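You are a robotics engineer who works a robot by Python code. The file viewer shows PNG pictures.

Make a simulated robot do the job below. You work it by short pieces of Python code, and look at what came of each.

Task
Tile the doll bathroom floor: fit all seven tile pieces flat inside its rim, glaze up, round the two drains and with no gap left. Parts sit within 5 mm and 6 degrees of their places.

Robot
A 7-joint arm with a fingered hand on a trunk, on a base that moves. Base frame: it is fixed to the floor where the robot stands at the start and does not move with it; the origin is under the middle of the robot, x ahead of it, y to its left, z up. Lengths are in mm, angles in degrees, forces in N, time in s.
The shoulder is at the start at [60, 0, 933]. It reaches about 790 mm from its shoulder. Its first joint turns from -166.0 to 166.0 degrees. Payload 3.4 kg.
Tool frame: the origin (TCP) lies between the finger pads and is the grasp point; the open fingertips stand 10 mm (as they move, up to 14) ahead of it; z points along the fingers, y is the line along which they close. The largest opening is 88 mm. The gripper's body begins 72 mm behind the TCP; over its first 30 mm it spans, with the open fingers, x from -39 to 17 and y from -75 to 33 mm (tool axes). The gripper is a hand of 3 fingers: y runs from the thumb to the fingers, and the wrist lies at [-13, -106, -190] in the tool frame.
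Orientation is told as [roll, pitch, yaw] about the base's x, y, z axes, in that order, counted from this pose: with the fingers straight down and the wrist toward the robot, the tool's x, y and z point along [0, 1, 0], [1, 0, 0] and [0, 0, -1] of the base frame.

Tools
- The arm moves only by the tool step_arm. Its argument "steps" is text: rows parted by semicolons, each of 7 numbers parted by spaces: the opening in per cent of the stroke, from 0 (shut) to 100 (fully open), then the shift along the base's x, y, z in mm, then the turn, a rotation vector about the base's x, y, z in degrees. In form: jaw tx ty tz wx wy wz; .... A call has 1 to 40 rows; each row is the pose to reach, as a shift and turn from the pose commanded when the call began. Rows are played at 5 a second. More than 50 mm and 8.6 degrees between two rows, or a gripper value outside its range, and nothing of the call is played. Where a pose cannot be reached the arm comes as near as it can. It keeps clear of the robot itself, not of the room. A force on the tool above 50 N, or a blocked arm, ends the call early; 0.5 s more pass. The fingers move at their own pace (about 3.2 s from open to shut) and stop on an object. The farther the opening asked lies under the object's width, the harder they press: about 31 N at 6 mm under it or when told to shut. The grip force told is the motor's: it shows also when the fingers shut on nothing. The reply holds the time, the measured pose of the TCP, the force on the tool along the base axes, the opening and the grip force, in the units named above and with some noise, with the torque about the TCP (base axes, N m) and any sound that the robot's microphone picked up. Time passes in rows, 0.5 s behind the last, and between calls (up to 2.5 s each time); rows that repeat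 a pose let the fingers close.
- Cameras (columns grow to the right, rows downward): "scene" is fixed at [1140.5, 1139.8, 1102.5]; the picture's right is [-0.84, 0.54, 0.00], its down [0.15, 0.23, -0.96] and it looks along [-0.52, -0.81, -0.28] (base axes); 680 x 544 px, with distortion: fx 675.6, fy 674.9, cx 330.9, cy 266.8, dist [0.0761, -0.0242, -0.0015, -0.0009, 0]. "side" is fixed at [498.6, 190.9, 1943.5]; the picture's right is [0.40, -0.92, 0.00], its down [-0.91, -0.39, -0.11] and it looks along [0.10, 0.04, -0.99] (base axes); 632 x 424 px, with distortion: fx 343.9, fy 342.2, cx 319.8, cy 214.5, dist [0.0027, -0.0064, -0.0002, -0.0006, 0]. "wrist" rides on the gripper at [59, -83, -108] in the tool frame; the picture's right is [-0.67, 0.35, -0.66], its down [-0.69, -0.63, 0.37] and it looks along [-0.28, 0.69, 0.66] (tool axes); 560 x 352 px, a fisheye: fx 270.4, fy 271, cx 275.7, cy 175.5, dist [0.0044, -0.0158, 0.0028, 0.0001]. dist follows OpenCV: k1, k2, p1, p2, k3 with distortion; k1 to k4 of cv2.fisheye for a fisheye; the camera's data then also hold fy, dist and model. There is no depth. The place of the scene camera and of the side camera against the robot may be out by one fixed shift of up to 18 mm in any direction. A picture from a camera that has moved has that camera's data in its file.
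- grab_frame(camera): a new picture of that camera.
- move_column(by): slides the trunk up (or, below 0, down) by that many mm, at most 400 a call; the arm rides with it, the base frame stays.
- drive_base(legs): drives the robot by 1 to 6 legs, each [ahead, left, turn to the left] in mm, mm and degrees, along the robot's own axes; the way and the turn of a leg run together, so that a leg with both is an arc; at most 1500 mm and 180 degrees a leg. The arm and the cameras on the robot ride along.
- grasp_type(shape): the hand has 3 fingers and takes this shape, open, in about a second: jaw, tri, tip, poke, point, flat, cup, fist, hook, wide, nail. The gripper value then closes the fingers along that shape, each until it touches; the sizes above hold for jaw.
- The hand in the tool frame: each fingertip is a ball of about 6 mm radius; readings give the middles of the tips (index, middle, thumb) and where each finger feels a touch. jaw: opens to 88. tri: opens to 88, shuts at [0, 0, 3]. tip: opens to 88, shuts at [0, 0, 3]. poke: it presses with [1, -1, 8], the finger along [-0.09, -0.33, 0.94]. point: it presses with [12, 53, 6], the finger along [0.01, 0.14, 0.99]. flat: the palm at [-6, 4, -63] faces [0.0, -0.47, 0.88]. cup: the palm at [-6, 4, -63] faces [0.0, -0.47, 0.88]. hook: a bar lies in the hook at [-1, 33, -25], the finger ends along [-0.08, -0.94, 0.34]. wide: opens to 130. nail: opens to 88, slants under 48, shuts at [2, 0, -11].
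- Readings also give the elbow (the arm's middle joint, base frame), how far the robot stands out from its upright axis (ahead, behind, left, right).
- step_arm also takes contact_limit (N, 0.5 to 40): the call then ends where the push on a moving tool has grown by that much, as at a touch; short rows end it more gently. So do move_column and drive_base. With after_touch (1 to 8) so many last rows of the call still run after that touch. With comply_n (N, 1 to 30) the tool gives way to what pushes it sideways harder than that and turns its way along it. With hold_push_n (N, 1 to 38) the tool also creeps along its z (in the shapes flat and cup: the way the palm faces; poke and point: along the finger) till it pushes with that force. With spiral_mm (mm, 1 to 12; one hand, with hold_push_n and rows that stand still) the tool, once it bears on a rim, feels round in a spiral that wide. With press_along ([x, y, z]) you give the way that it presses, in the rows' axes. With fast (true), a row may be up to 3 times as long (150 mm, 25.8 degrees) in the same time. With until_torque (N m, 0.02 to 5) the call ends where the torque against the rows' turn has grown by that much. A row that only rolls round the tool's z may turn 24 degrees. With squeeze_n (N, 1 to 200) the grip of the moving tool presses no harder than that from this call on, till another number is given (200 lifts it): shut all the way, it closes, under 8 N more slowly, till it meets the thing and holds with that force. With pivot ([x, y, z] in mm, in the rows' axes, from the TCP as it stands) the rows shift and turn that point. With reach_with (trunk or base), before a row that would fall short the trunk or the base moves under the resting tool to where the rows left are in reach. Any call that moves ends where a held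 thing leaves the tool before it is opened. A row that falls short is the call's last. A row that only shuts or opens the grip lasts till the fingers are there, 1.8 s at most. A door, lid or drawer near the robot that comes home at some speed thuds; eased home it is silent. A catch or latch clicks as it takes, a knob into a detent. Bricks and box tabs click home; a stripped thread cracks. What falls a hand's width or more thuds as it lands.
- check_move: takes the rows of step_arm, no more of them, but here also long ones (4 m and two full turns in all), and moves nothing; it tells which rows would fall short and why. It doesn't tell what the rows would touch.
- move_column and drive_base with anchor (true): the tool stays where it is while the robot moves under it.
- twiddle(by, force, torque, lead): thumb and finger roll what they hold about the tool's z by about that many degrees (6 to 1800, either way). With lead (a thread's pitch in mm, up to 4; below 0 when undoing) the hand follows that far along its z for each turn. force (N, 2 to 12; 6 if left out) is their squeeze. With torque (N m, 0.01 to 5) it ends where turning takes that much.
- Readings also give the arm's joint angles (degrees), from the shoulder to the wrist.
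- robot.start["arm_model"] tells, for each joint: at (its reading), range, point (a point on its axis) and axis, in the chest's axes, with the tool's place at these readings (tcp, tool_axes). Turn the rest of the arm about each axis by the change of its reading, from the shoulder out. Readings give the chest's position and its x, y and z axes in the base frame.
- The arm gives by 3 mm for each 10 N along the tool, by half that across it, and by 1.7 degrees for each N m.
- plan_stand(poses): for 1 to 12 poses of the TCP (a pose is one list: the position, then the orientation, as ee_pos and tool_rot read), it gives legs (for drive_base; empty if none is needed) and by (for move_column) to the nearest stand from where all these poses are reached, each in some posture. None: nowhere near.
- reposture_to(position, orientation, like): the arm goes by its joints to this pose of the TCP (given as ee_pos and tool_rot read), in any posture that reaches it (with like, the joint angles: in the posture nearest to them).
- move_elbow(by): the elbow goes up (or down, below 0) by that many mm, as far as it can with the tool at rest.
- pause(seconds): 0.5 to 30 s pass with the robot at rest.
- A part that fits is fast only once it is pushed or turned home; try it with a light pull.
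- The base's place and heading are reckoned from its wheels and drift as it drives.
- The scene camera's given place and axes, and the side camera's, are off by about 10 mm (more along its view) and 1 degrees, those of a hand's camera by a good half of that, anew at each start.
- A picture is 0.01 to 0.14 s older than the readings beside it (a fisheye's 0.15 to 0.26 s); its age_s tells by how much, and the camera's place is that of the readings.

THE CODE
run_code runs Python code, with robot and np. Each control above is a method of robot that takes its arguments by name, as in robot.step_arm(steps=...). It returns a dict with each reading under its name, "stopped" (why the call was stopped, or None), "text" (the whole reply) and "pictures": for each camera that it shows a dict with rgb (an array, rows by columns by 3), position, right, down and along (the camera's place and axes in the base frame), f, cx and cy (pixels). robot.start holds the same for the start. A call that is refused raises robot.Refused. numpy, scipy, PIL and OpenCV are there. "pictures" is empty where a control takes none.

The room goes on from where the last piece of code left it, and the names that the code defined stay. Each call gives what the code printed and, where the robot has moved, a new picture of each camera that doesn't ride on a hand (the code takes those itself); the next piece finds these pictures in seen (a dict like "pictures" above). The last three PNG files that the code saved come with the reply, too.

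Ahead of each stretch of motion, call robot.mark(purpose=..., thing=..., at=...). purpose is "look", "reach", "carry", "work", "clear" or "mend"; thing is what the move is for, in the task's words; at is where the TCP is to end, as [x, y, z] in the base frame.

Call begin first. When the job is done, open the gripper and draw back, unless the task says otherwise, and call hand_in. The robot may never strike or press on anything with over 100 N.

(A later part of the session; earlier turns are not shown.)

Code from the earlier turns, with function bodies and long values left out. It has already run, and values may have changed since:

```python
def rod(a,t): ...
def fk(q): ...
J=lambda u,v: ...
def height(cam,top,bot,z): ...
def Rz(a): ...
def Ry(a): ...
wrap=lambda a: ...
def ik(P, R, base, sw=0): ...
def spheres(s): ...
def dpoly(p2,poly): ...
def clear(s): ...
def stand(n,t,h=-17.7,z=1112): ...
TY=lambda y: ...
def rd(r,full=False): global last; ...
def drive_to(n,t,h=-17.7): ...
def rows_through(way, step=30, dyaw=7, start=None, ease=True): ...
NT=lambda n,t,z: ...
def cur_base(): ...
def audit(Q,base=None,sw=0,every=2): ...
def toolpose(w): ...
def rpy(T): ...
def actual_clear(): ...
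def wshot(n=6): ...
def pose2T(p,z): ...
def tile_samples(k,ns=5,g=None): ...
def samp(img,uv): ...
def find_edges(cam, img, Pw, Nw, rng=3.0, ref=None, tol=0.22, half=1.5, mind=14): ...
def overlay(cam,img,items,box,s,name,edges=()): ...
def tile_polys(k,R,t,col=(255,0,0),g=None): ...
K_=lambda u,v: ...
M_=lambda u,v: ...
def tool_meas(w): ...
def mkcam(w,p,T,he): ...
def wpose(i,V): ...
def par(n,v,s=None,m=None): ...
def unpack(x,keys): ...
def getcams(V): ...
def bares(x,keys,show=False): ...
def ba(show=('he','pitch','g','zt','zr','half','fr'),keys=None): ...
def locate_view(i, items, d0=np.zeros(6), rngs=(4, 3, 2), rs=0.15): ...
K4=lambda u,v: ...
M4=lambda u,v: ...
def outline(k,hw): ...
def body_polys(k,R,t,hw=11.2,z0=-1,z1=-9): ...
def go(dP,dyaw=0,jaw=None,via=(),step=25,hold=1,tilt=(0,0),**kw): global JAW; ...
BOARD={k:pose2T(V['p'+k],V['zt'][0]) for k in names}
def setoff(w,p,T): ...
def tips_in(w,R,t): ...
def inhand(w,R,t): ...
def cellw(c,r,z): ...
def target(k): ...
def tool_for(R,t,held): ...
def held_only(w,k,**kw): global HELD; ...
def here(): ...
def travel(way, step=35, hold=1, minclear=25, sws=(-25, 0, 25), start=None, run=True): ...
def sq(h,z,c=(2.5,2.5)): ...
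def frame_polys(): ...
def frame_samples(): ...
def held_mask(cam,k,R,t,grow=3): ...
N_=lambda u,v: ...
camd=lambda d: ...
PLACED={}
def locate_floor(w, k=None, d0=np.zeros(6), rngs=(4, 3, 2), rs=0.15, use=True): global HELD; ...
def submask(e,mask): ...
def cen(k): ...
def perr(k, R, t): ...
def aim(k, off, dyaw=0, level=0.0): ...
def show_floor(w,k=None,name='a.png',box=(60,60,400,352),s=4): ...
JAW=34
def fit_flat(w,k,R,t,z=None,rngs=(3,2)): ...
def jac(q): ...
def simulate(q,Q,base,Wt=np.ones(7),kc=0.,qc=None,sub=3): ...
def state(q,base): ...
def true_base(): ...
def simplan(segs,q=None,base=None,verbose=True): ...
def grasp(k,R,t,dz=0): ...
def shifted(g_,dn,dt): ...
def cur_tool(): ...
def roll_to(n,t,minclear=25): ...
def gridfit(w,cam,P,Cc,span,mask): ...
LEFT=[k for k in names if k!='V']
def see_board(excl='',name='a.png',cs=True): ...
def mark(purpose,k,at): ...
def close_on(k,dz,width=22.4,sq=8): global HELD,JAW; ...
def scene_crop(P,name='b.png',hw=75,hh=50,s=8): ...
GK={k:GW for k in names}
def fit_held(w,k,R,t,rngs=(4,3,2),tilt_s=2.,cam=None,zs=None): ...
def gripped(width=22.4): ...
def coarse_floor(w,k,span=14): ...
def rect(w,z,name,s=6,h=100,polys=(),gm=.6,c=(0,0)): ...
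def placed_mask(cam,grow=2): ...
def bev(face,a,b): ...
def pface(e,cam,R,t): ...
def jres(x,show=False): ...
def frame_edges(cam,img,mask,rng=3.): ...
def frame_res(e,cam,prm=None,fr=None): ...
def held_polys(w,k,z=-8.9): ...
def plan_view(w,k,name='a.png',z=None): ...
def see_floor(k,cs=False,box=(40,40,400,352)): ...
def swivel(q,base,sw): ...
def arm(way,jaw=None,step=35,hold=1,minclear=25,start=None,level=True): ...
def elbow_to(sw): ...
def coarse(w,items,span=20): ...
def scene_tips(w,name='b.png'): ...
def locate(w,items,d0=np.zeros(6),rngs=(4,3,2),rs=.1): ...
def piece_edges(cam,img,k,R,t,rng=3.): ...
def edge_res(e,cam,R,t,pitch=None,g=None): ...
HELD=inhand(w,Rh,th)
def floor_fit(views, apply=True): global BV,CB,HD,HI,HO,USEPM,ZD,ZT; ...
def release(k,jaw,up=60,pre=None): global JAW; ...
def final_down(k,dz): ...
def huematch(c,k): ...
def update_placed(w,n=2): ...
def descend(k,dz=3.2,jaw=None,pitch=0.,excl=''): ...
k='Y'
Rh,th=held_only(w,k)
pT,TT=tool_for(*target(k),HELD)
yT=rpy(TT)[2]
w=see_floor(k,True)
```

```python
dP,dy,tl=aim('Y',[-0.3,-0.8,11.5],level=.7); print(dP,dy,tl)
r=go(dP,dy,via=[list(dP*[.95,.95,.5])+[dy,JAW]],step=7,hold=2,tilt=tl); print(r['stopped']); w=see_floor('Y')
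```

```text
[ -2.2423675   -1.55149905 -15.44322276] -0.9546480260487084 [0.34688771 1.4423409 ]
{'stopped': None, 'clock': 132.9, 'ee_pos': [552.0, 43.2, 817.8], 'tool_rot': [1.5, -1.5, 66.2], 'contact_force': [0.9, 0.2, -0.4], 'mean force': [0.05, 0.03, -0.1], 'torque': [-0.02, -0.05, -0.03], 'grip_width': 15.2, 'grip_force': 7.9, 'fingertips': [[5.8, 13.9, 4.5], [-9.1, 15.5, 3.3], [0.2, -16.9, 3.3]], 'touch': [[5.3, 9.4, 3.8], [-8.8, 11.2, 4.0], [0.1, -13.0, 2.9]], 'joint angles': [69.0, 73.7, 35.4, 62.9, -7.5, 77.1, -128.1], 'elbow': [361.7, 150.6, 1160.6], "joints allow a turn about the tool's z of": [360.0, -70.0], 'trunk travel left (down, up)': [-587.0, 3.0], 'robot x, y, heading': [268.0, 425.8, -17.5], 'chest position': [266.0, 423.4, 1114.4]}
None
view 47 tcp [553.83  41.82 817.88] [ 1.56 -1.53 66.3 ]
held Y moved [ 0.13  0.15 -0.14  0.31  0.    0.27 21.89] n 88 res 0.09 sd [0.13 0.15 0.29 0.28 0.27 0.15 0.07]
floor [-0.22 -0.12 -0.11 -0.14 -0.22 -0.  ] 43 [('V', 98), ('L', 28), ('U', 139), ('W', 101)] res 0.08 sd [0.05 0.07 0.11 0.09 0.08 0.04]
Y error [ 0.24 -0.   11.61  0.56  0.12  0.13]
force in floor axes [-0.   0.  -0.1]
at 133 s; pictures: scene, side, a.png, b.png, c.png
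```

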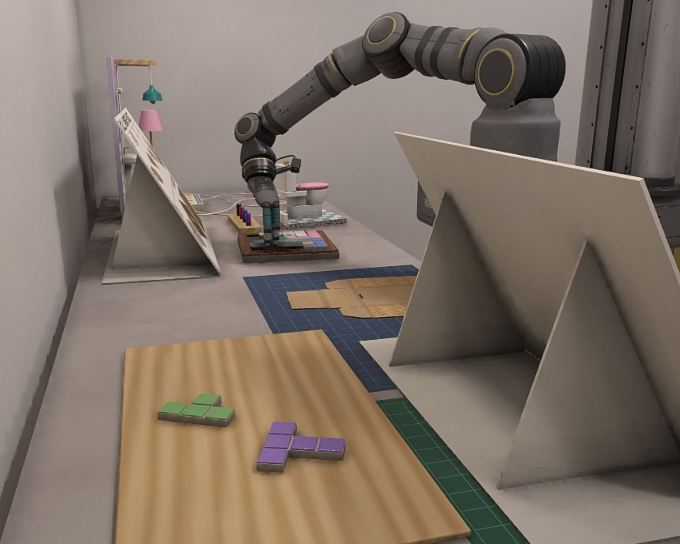

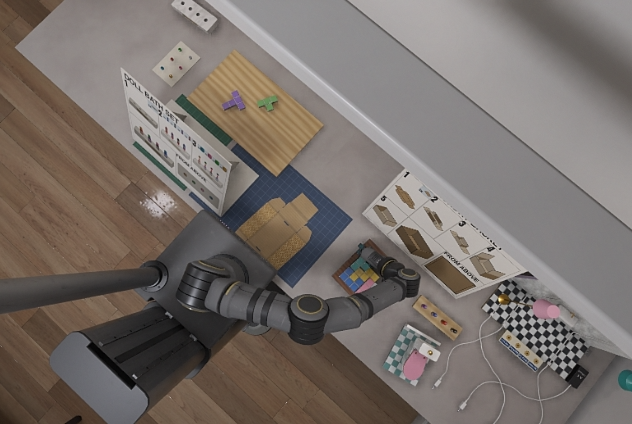

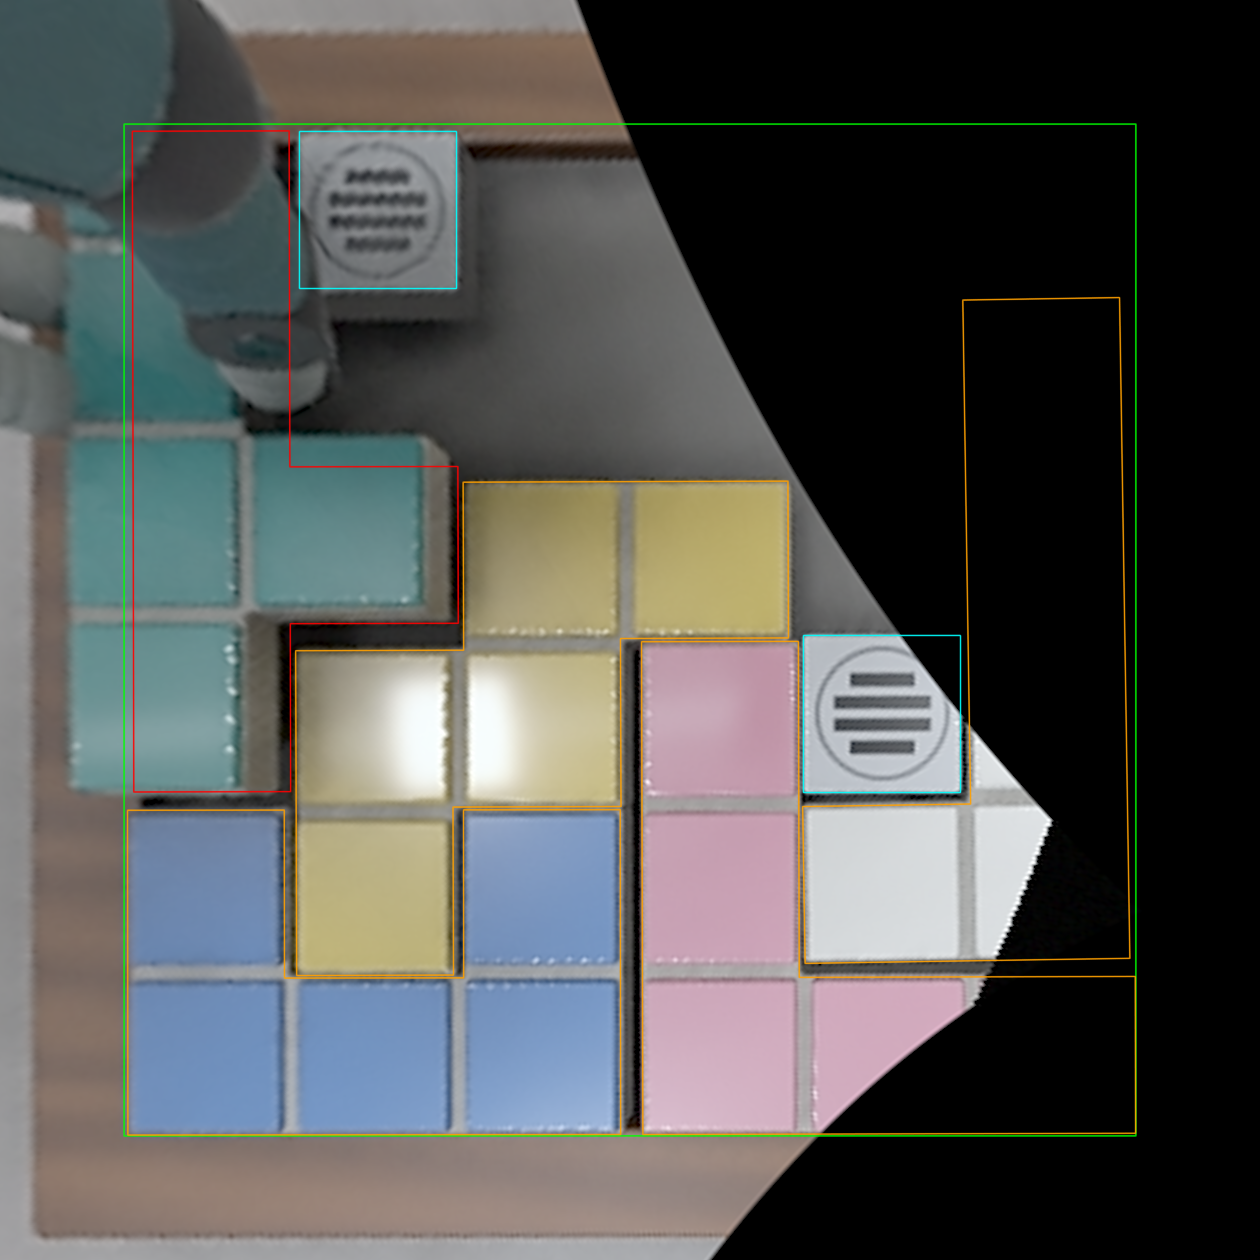

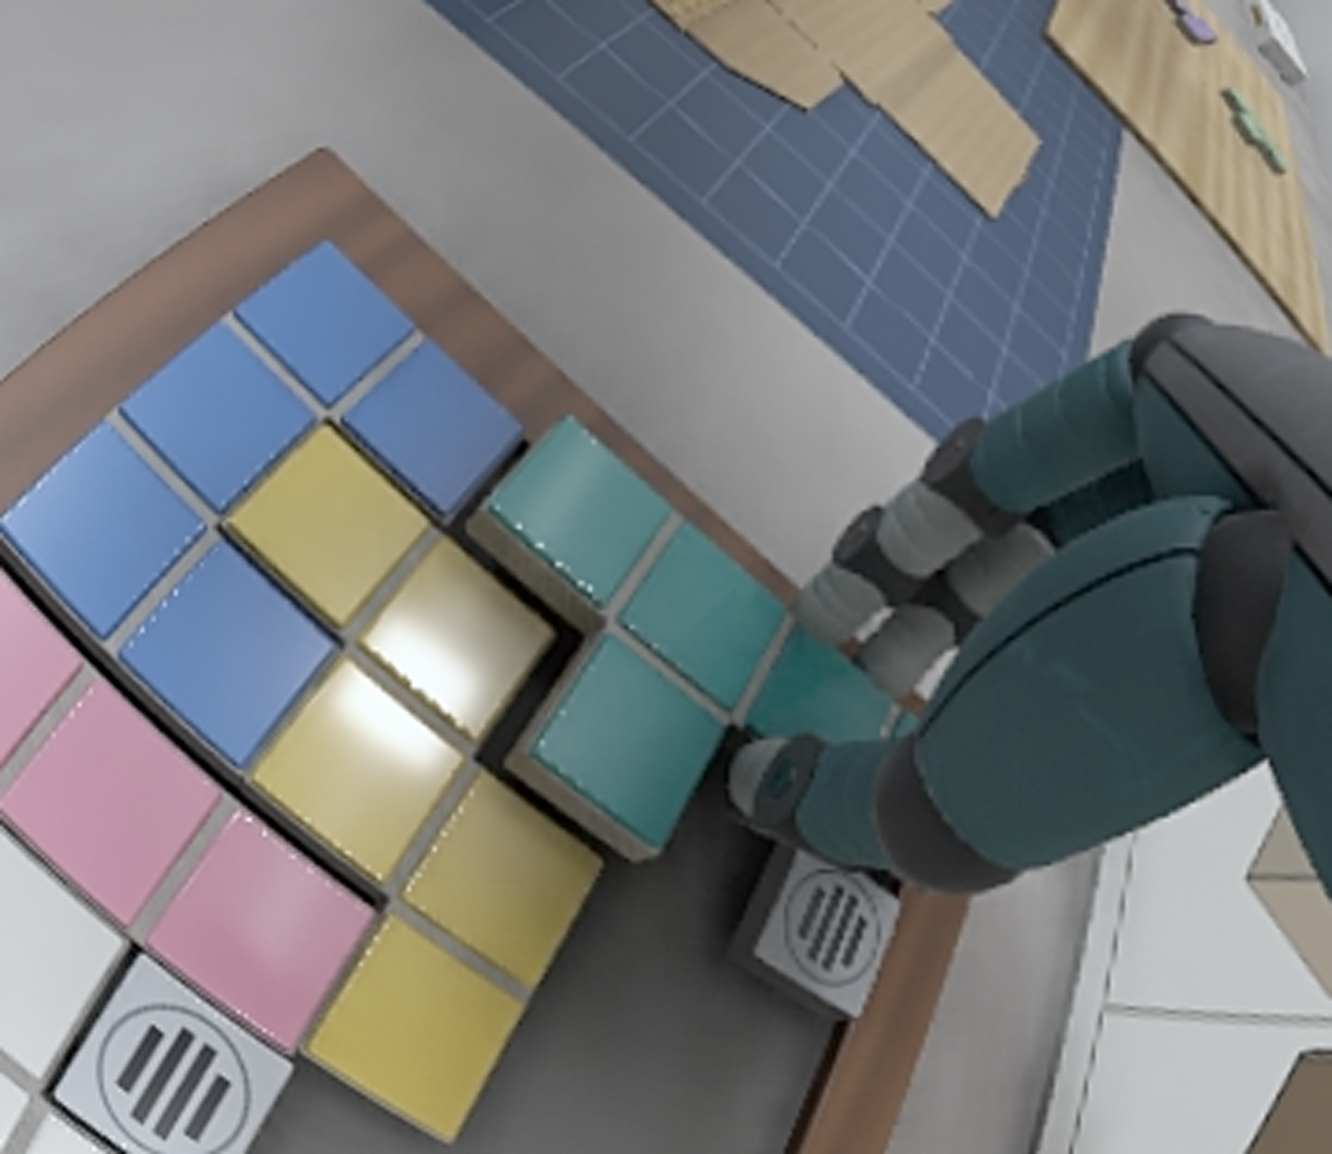

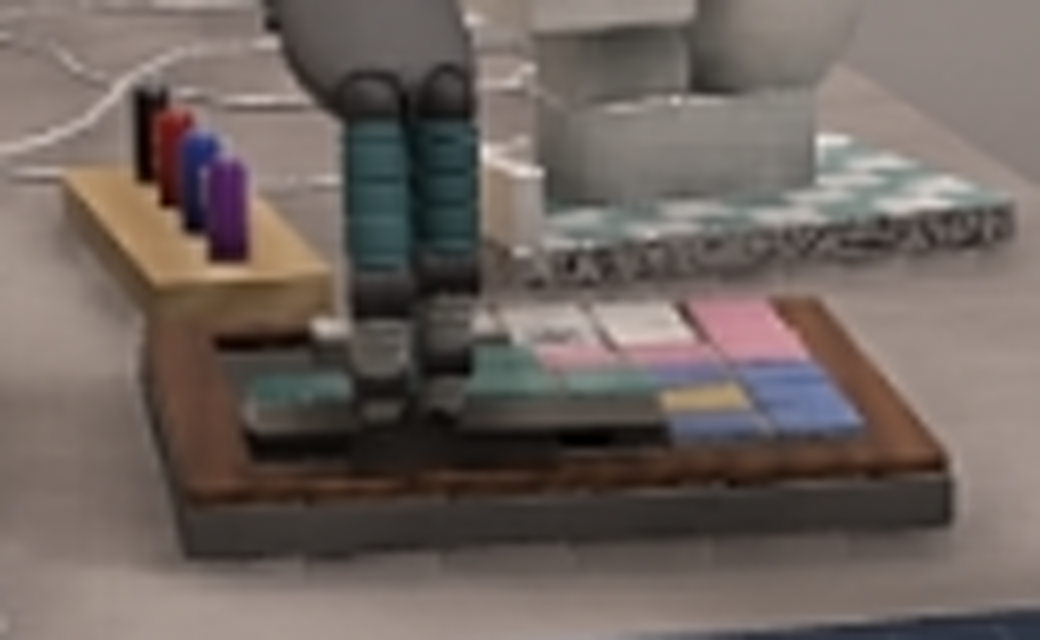

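```python
dP,dy,tl=aim('Y',[-0.1,-1.1,5.3]); print(dP,dy,tl)
r=go(dP,0,via=[list(dP*[1,1,.35])+[0,JAW]],step=3,hold=2,contact_limit=2.5); print(r['stopped']); w=see_floor('Y')
```

```text
[-0.8798638  0.7096377 -6.3107106] -0.1329308526645327 [0. 0.]
{'stopped': None, 'clock': 134.5, 'ee_pos': [549.9, 43.6, 811.9], 'tool_rot': [1.5, -1.4, 66.2], 'contact_force': [0.6, 0.1, 0.0], 'mean force': [0.19, -0.16, -0.25], 'torque': [0.02, 0.02, -0.04], 'grip_width': 15.6, 'grip_force': 8.5, 'fingertips': [[5.8, 13.9, 4.5], [-9.1, 15.5, 3.3], [0.2, -16.9, 3.3]], 'touch': [[5.0, 10.1, 3.9], [-8.3, 9.7, 2.6], [0.0, -13.1, 2.8]], 'joint angles': [69.1, 74.3, 35.2, 63.1, -7.6, 76.5, -128.5], 'elbow': [359.1, 151.2, 1156.5], "joints allow a turn about the tool's z of": [360.0, -70.0], 'trunk travel left (down, up)': [-587.0, 3.0], 'robot x, y, heading': [268.0, 425.8, -17.5], 'chest position': [266.0, 423.4, 1114.4]}
None
view 48 tcp [550.78  42.38 812.76] [ 1.54 -1.37 66.26]
held Y moved [ 0.18  0.15 -0.23 -0.01 -0.08 -0.03 21.83] n 88 res 0.09 sd [0.14 0.16 0.3  0.29 0.27 0.16 0.07]
floor [ 0.77  0.56 -0.77 -0.08 -0.19  0.03] 41 [('V', 98), ('L', 24), ('U', 133), ('W', 98)] res 0.07 sd [0.05 0.07 0.1  0.08 0.08 0.04]
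Y error [-0.21 -1.96  5.23  0.6   0.05  0.12]
force in floor axes [ 0.1  0.2 -0.2]
at 135 s; pictures: scene, side, a.png, b.png, c.png
```

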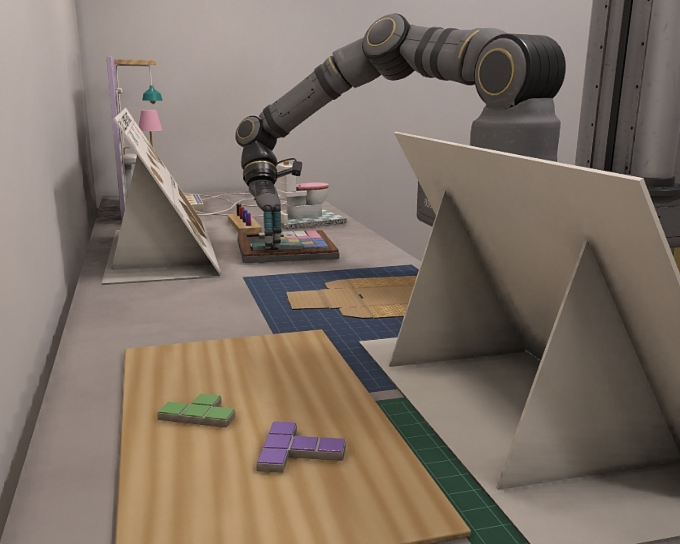

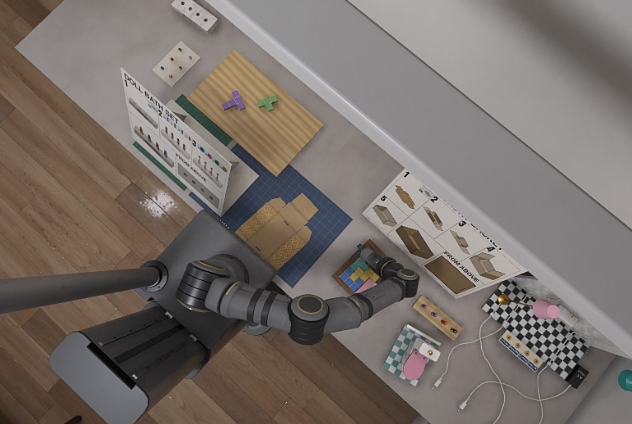

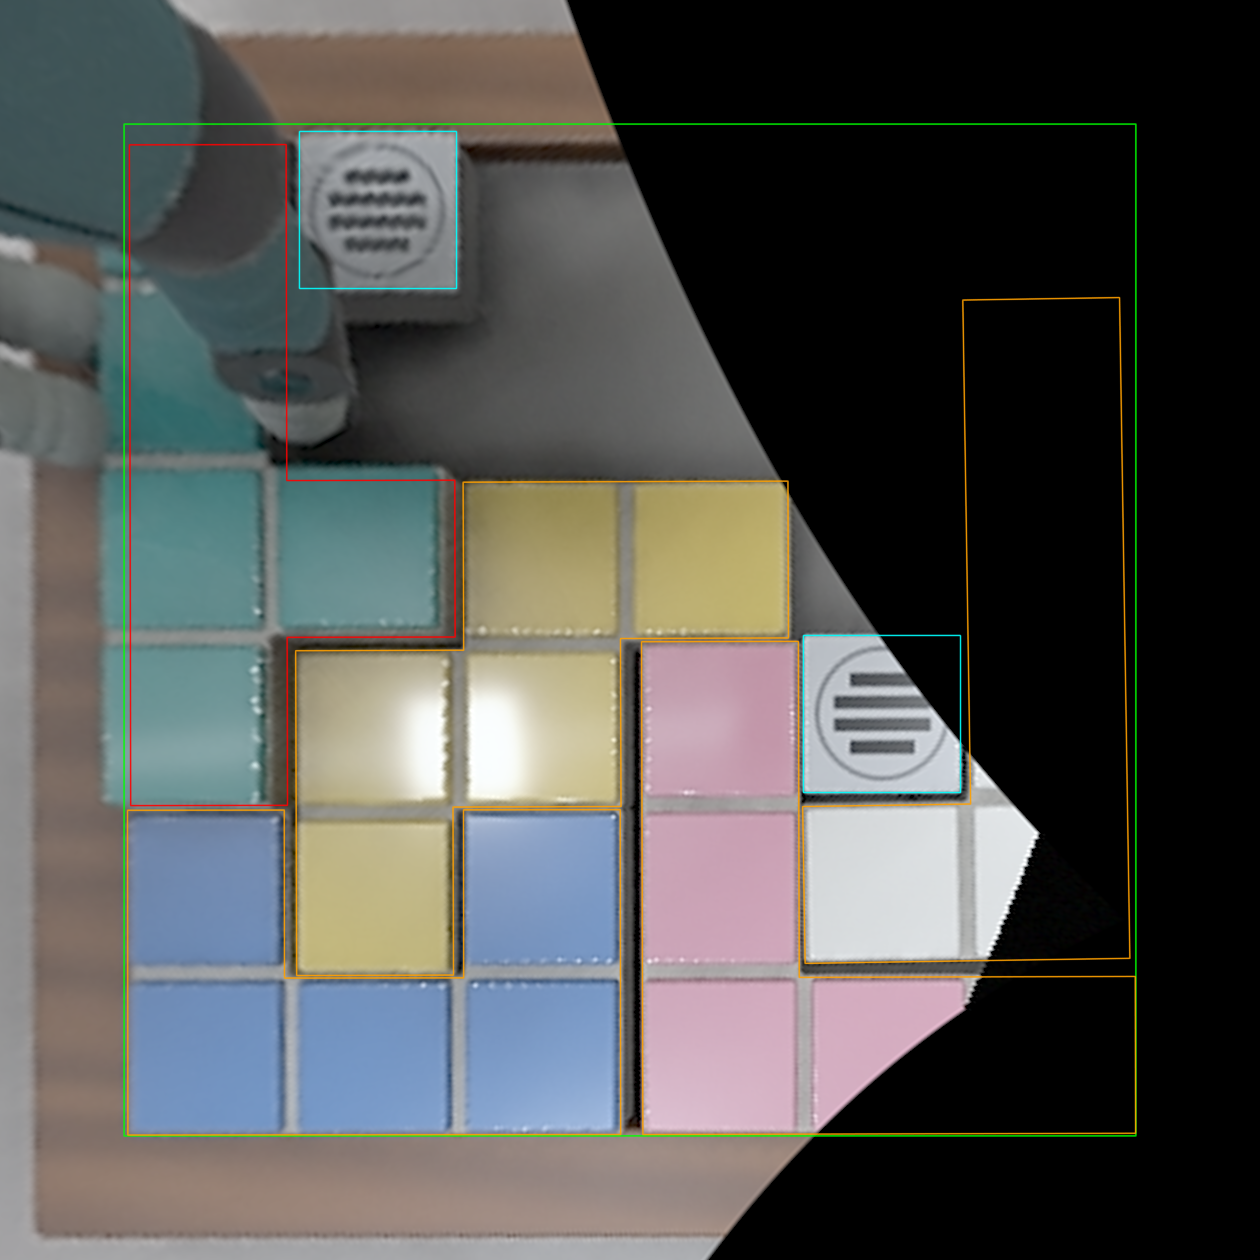

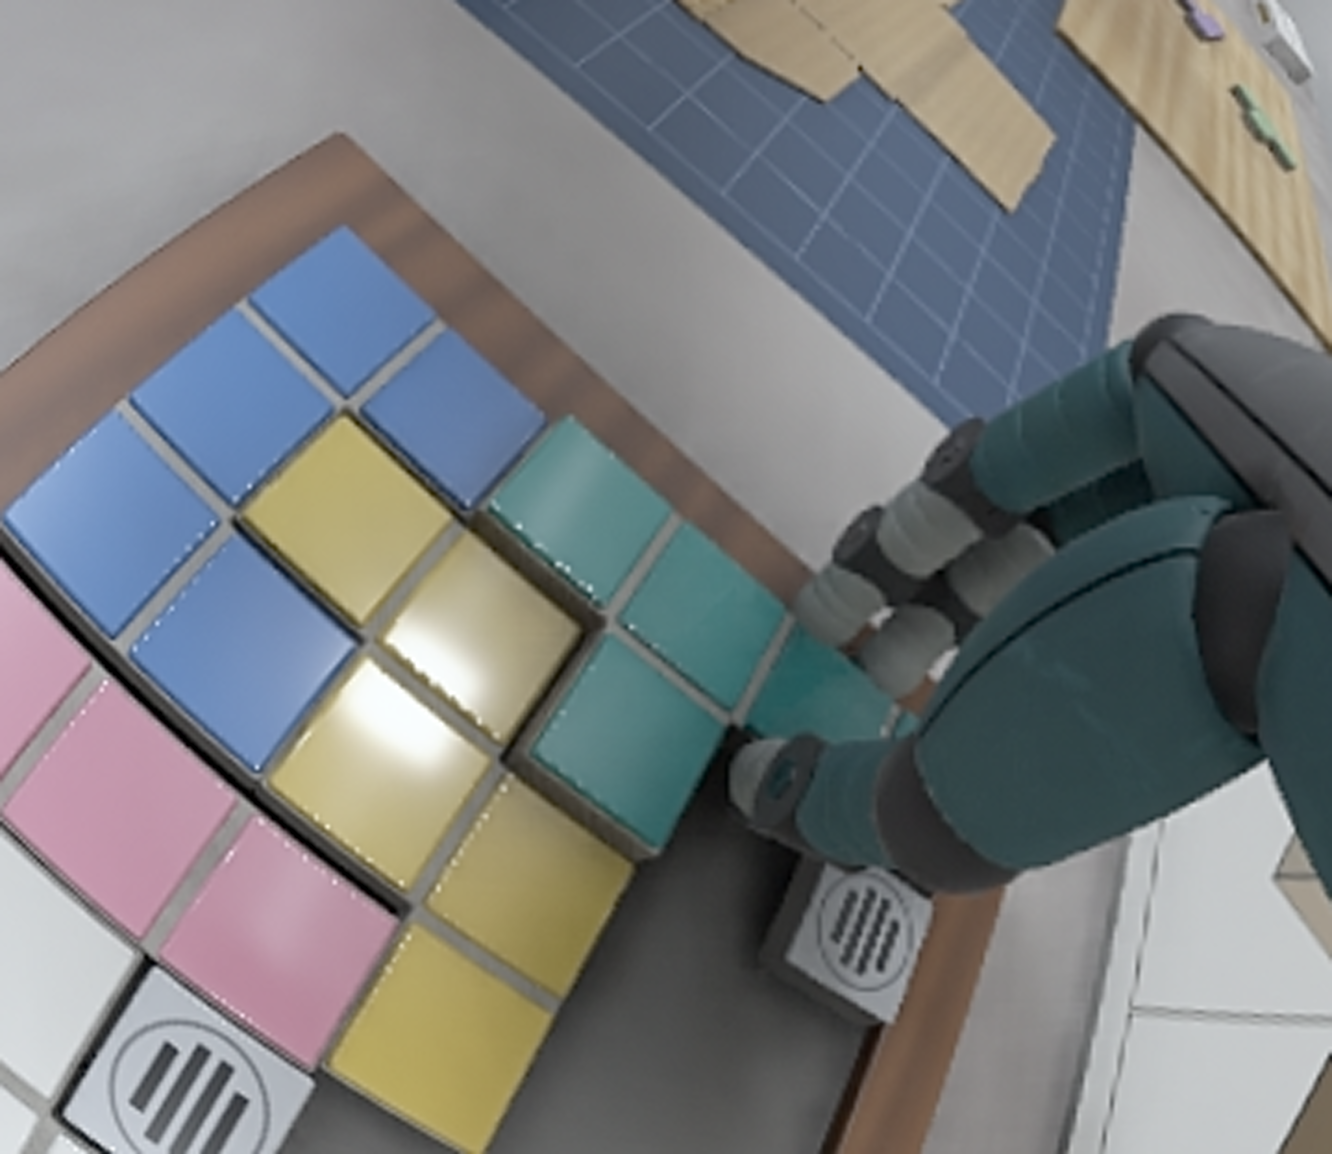

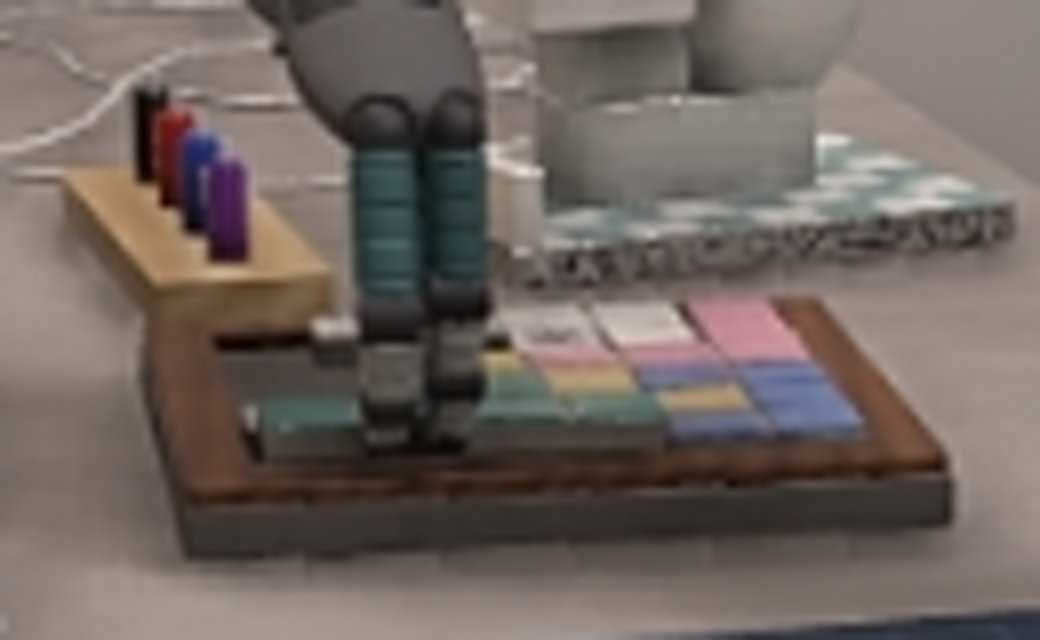

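```python
dP,dy,tl=aim('Y',[0.6,-1.7,1.5]); print(dP,dy,tl)
r=go(dP,0,via=[list(dP*[1,1,.15])+[0,JAW]],step=1.6,hold=1,contact_limit=2.5); print(r['stopped']); w=see_floor('Y')
```

```text
[-0.07666937 -0.87146937 -3.72878597] -0.11555619874857441 [0. 0.]
{'stopped': "stopped in row 6: the force on the tool changed by as much as was asked; the commanded pose now lies on the row's line, as far along as the tool got", 'clock': 136.4, 'ee_pos': [550.7, 43.5, 808.1], 'tool_rot': [1.6, -1.5, 66.2], 'contact_force': [1.1, 0.6, 0.8], 'torque': [0.0, -0.02, 0.03], 'grip_width': 16.8, 'grip_force': 7.6, 'fingertips': [[4.4, 12.8, 3.1], [-8.8, 13.8, 3.4], [0.2, -16.9, 3.3]], 'touch': [[5.0, 10.0, 4.3], [-9.1, 9.9, 3.2], [0.5, -13.3, 3.5]], 'joint angles': [68.9, 74.9, 35.1, 62.4, -7.7, 76.5, -128.7], 'elbow': [360.2, 148.8, 1153.4], "joints allow a turn about the tool's z of": [360.0, -70.0], 'trunk travel left (down, up)': [-587.0, 3.0], 'robot x, y, heading': [268.0, 425.8, -17.5], 'chest position': [266.0, 423.6, 1114.4], 'stopped in row 6': "the force on the tool changed by as much as was asked; the commanded pose now lies on the row's line, as far along as the tool got"}
stopped in row 6: the force on the tool changed by as much as was asked; the commanded pose now lies on the row's line, as far along as the tool got
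view 49 tcp [550.65  42.2  808.83] [ 1.56 -1.43 66.2 ]
held Y moved [-0.1  -0.82  0.06  0.4  -1.33  0.33 21.89] n 87 res 0.09 sd [0.13 0.15 0.29 0.3  0.31 0.16 0.07]
floor [-0.17 -0.2  -0.11 -0.11 -0.28  0.08] 42 [('V', 97), ('L', 23), ('U', 133), ('W', 80)] res 0.12 sd [0.04 0.07 0.11 0.09 0.08 0.04]
Y error [ 0.84 -1.43  2.07  1.72  1.03  0.49]
force in floor axes [-1.   0.8  0.8]
at 136 s; pictures: scene, side, a.png, b.png, c.png
```

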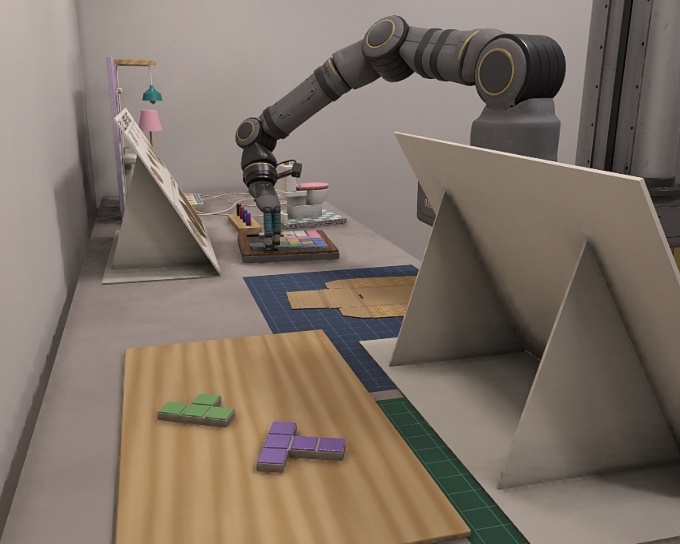

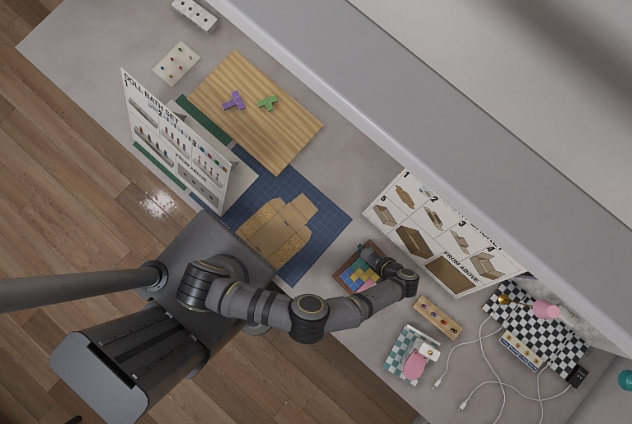

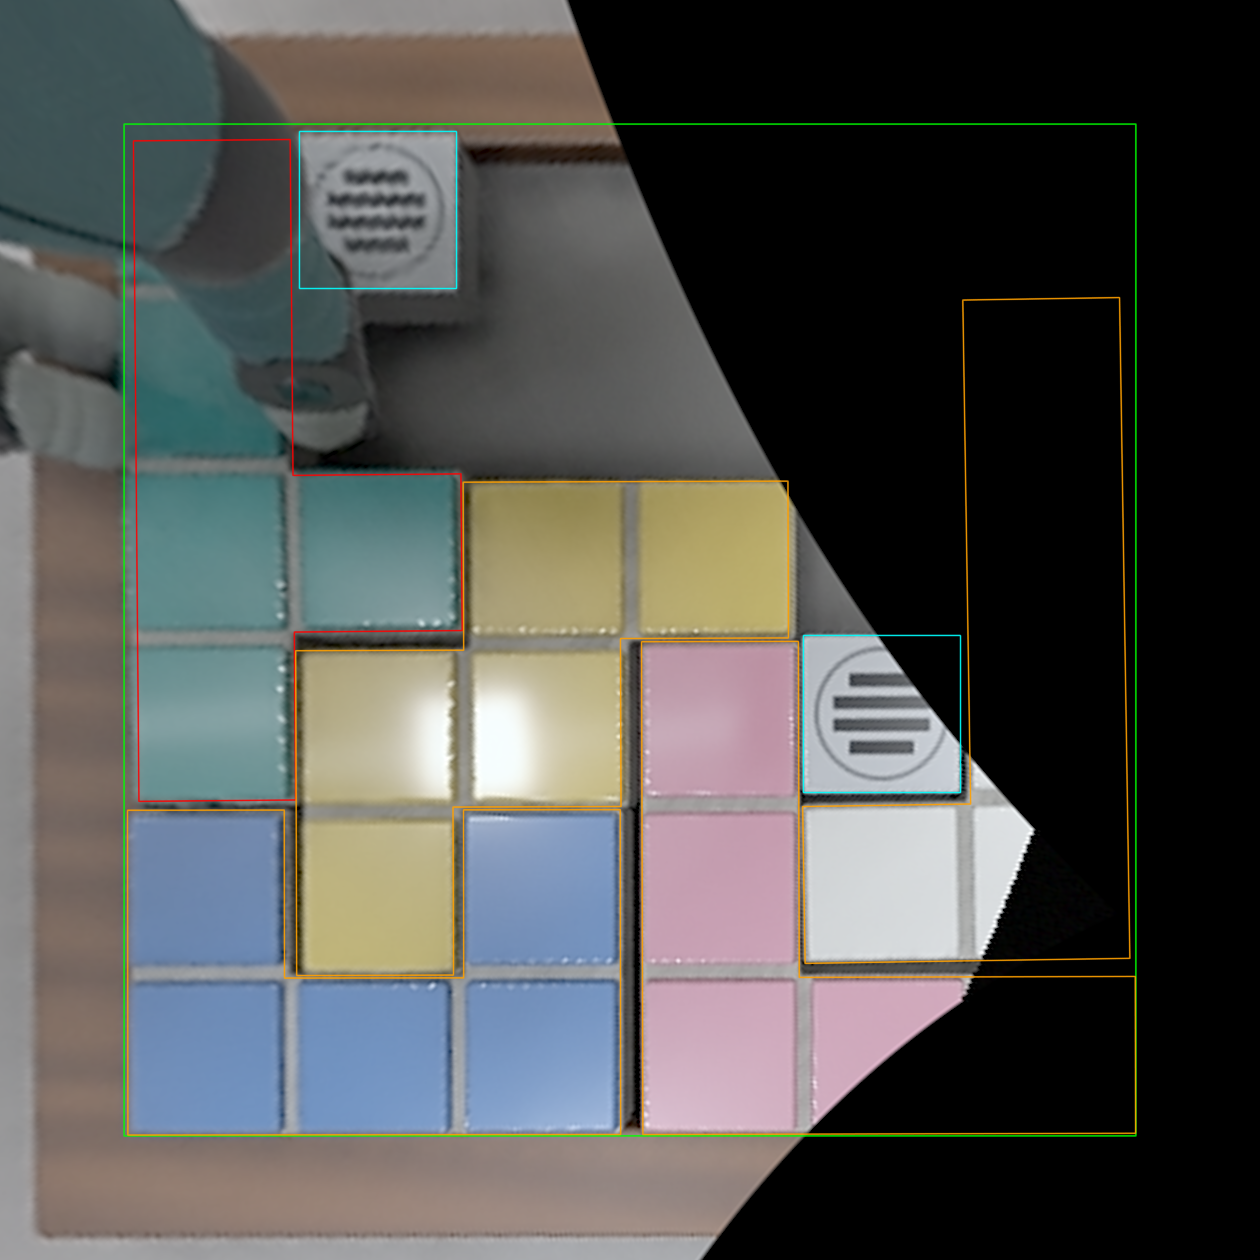

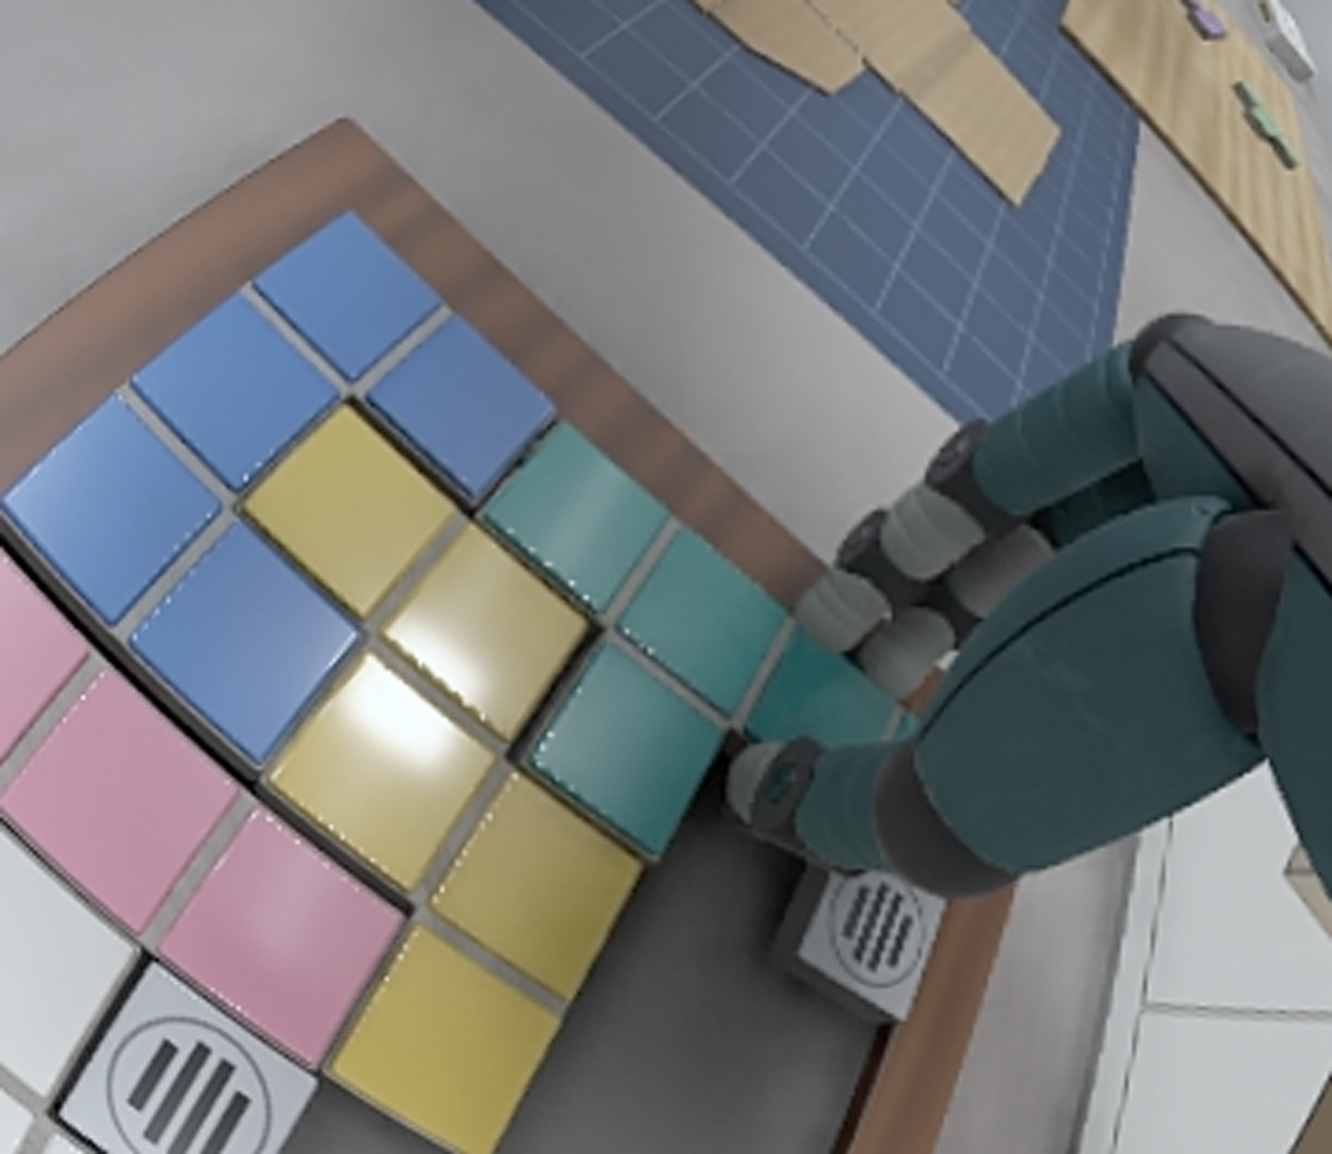

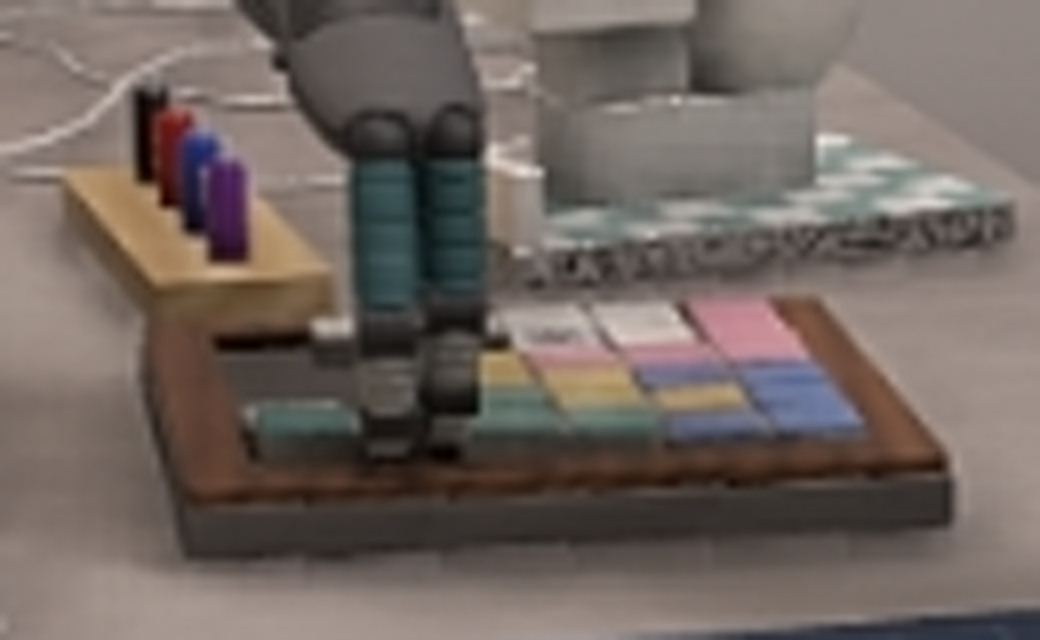

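```python
w=release('Y',34)
```

```text
{'stopped': None, 'clock': 139.5, 'ee_pos': [550.3, 42.3, 868.5], 'tool_rot': [1.5, -1.4, 66.2], 'contact_force': [0.2, 0.0, -0.5], 'torque': [0.02, 0.01, -0.02], 'grip_width': 29.5, 'grip_force': 0.1, 'fingertips': [[4.1, 21.3, 2.7], [-9.3, 20.9, 2.7], [0.1, -21.5, 2.9]], 'joint angles': [70.9, 66.4, 37.1, 67.0, -5.7, 80.2, -126.3], 'elbow': [352.8, 158.2, 1194.5], "joints allow a turn about the tool's z of": [360.0, -70.0], 'trunk travel left (down, up)': [-587.0, 3.0], 'robot x, y, heading': [268.0, 425.8, -17.5], 'chest position': [265.9, 423.4, 1114.4]}
view 50 tcp [551.03  41.78 869.68] [ 1.55 -1.52 66.22]
floor [-0.43  0.15 -1.57 -0.3  -0.14 -0.06] 60 [('V', 124), ('L', 47), ('U', 140), ('W', 114)] res 0.1 sd [0.14 0.19 0.13 0.13 0.1  0.04]
held Y moved [-1.71 -0.82  0.89  2.54 -0.25  0.67 21.61] n 127 res 0.12 sd [0.14 0.13 0.39 0.5  0.41 0.16 0.07]
Y free fit [ 1.42 -1.26  0.89 -0.76  2.43  0.67]
Y flat: moved [ 0.31  0.33 -0.42] n 107 res 0.22 error [ 1.   -1.1   0.    0.    0.    0.27]
V flat: moved [ 0.05  0.15 -0.05] n 124 res 0.09 error [ 0.81 -0.84  0.    0.    0.    0.1 ]
L flat: moved [0.14 0.17 0.15] n 47 res 0.24 error [-0.62  0.1   0.    0.    0.    1.04]
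U flat: moved [0.01 0.14 0.2 ] n 140 res 0.14 error [-0.68 -0.96  0.    0.    0.    0.27]
W flat: moved [-0.2  -0.88  0.32] n 121 res 0.18 error [ 0.35 -1.92  0.    0.    0.    0.51]
at 140 s; pictures: scene, side, a.png, b.png, c.png
```

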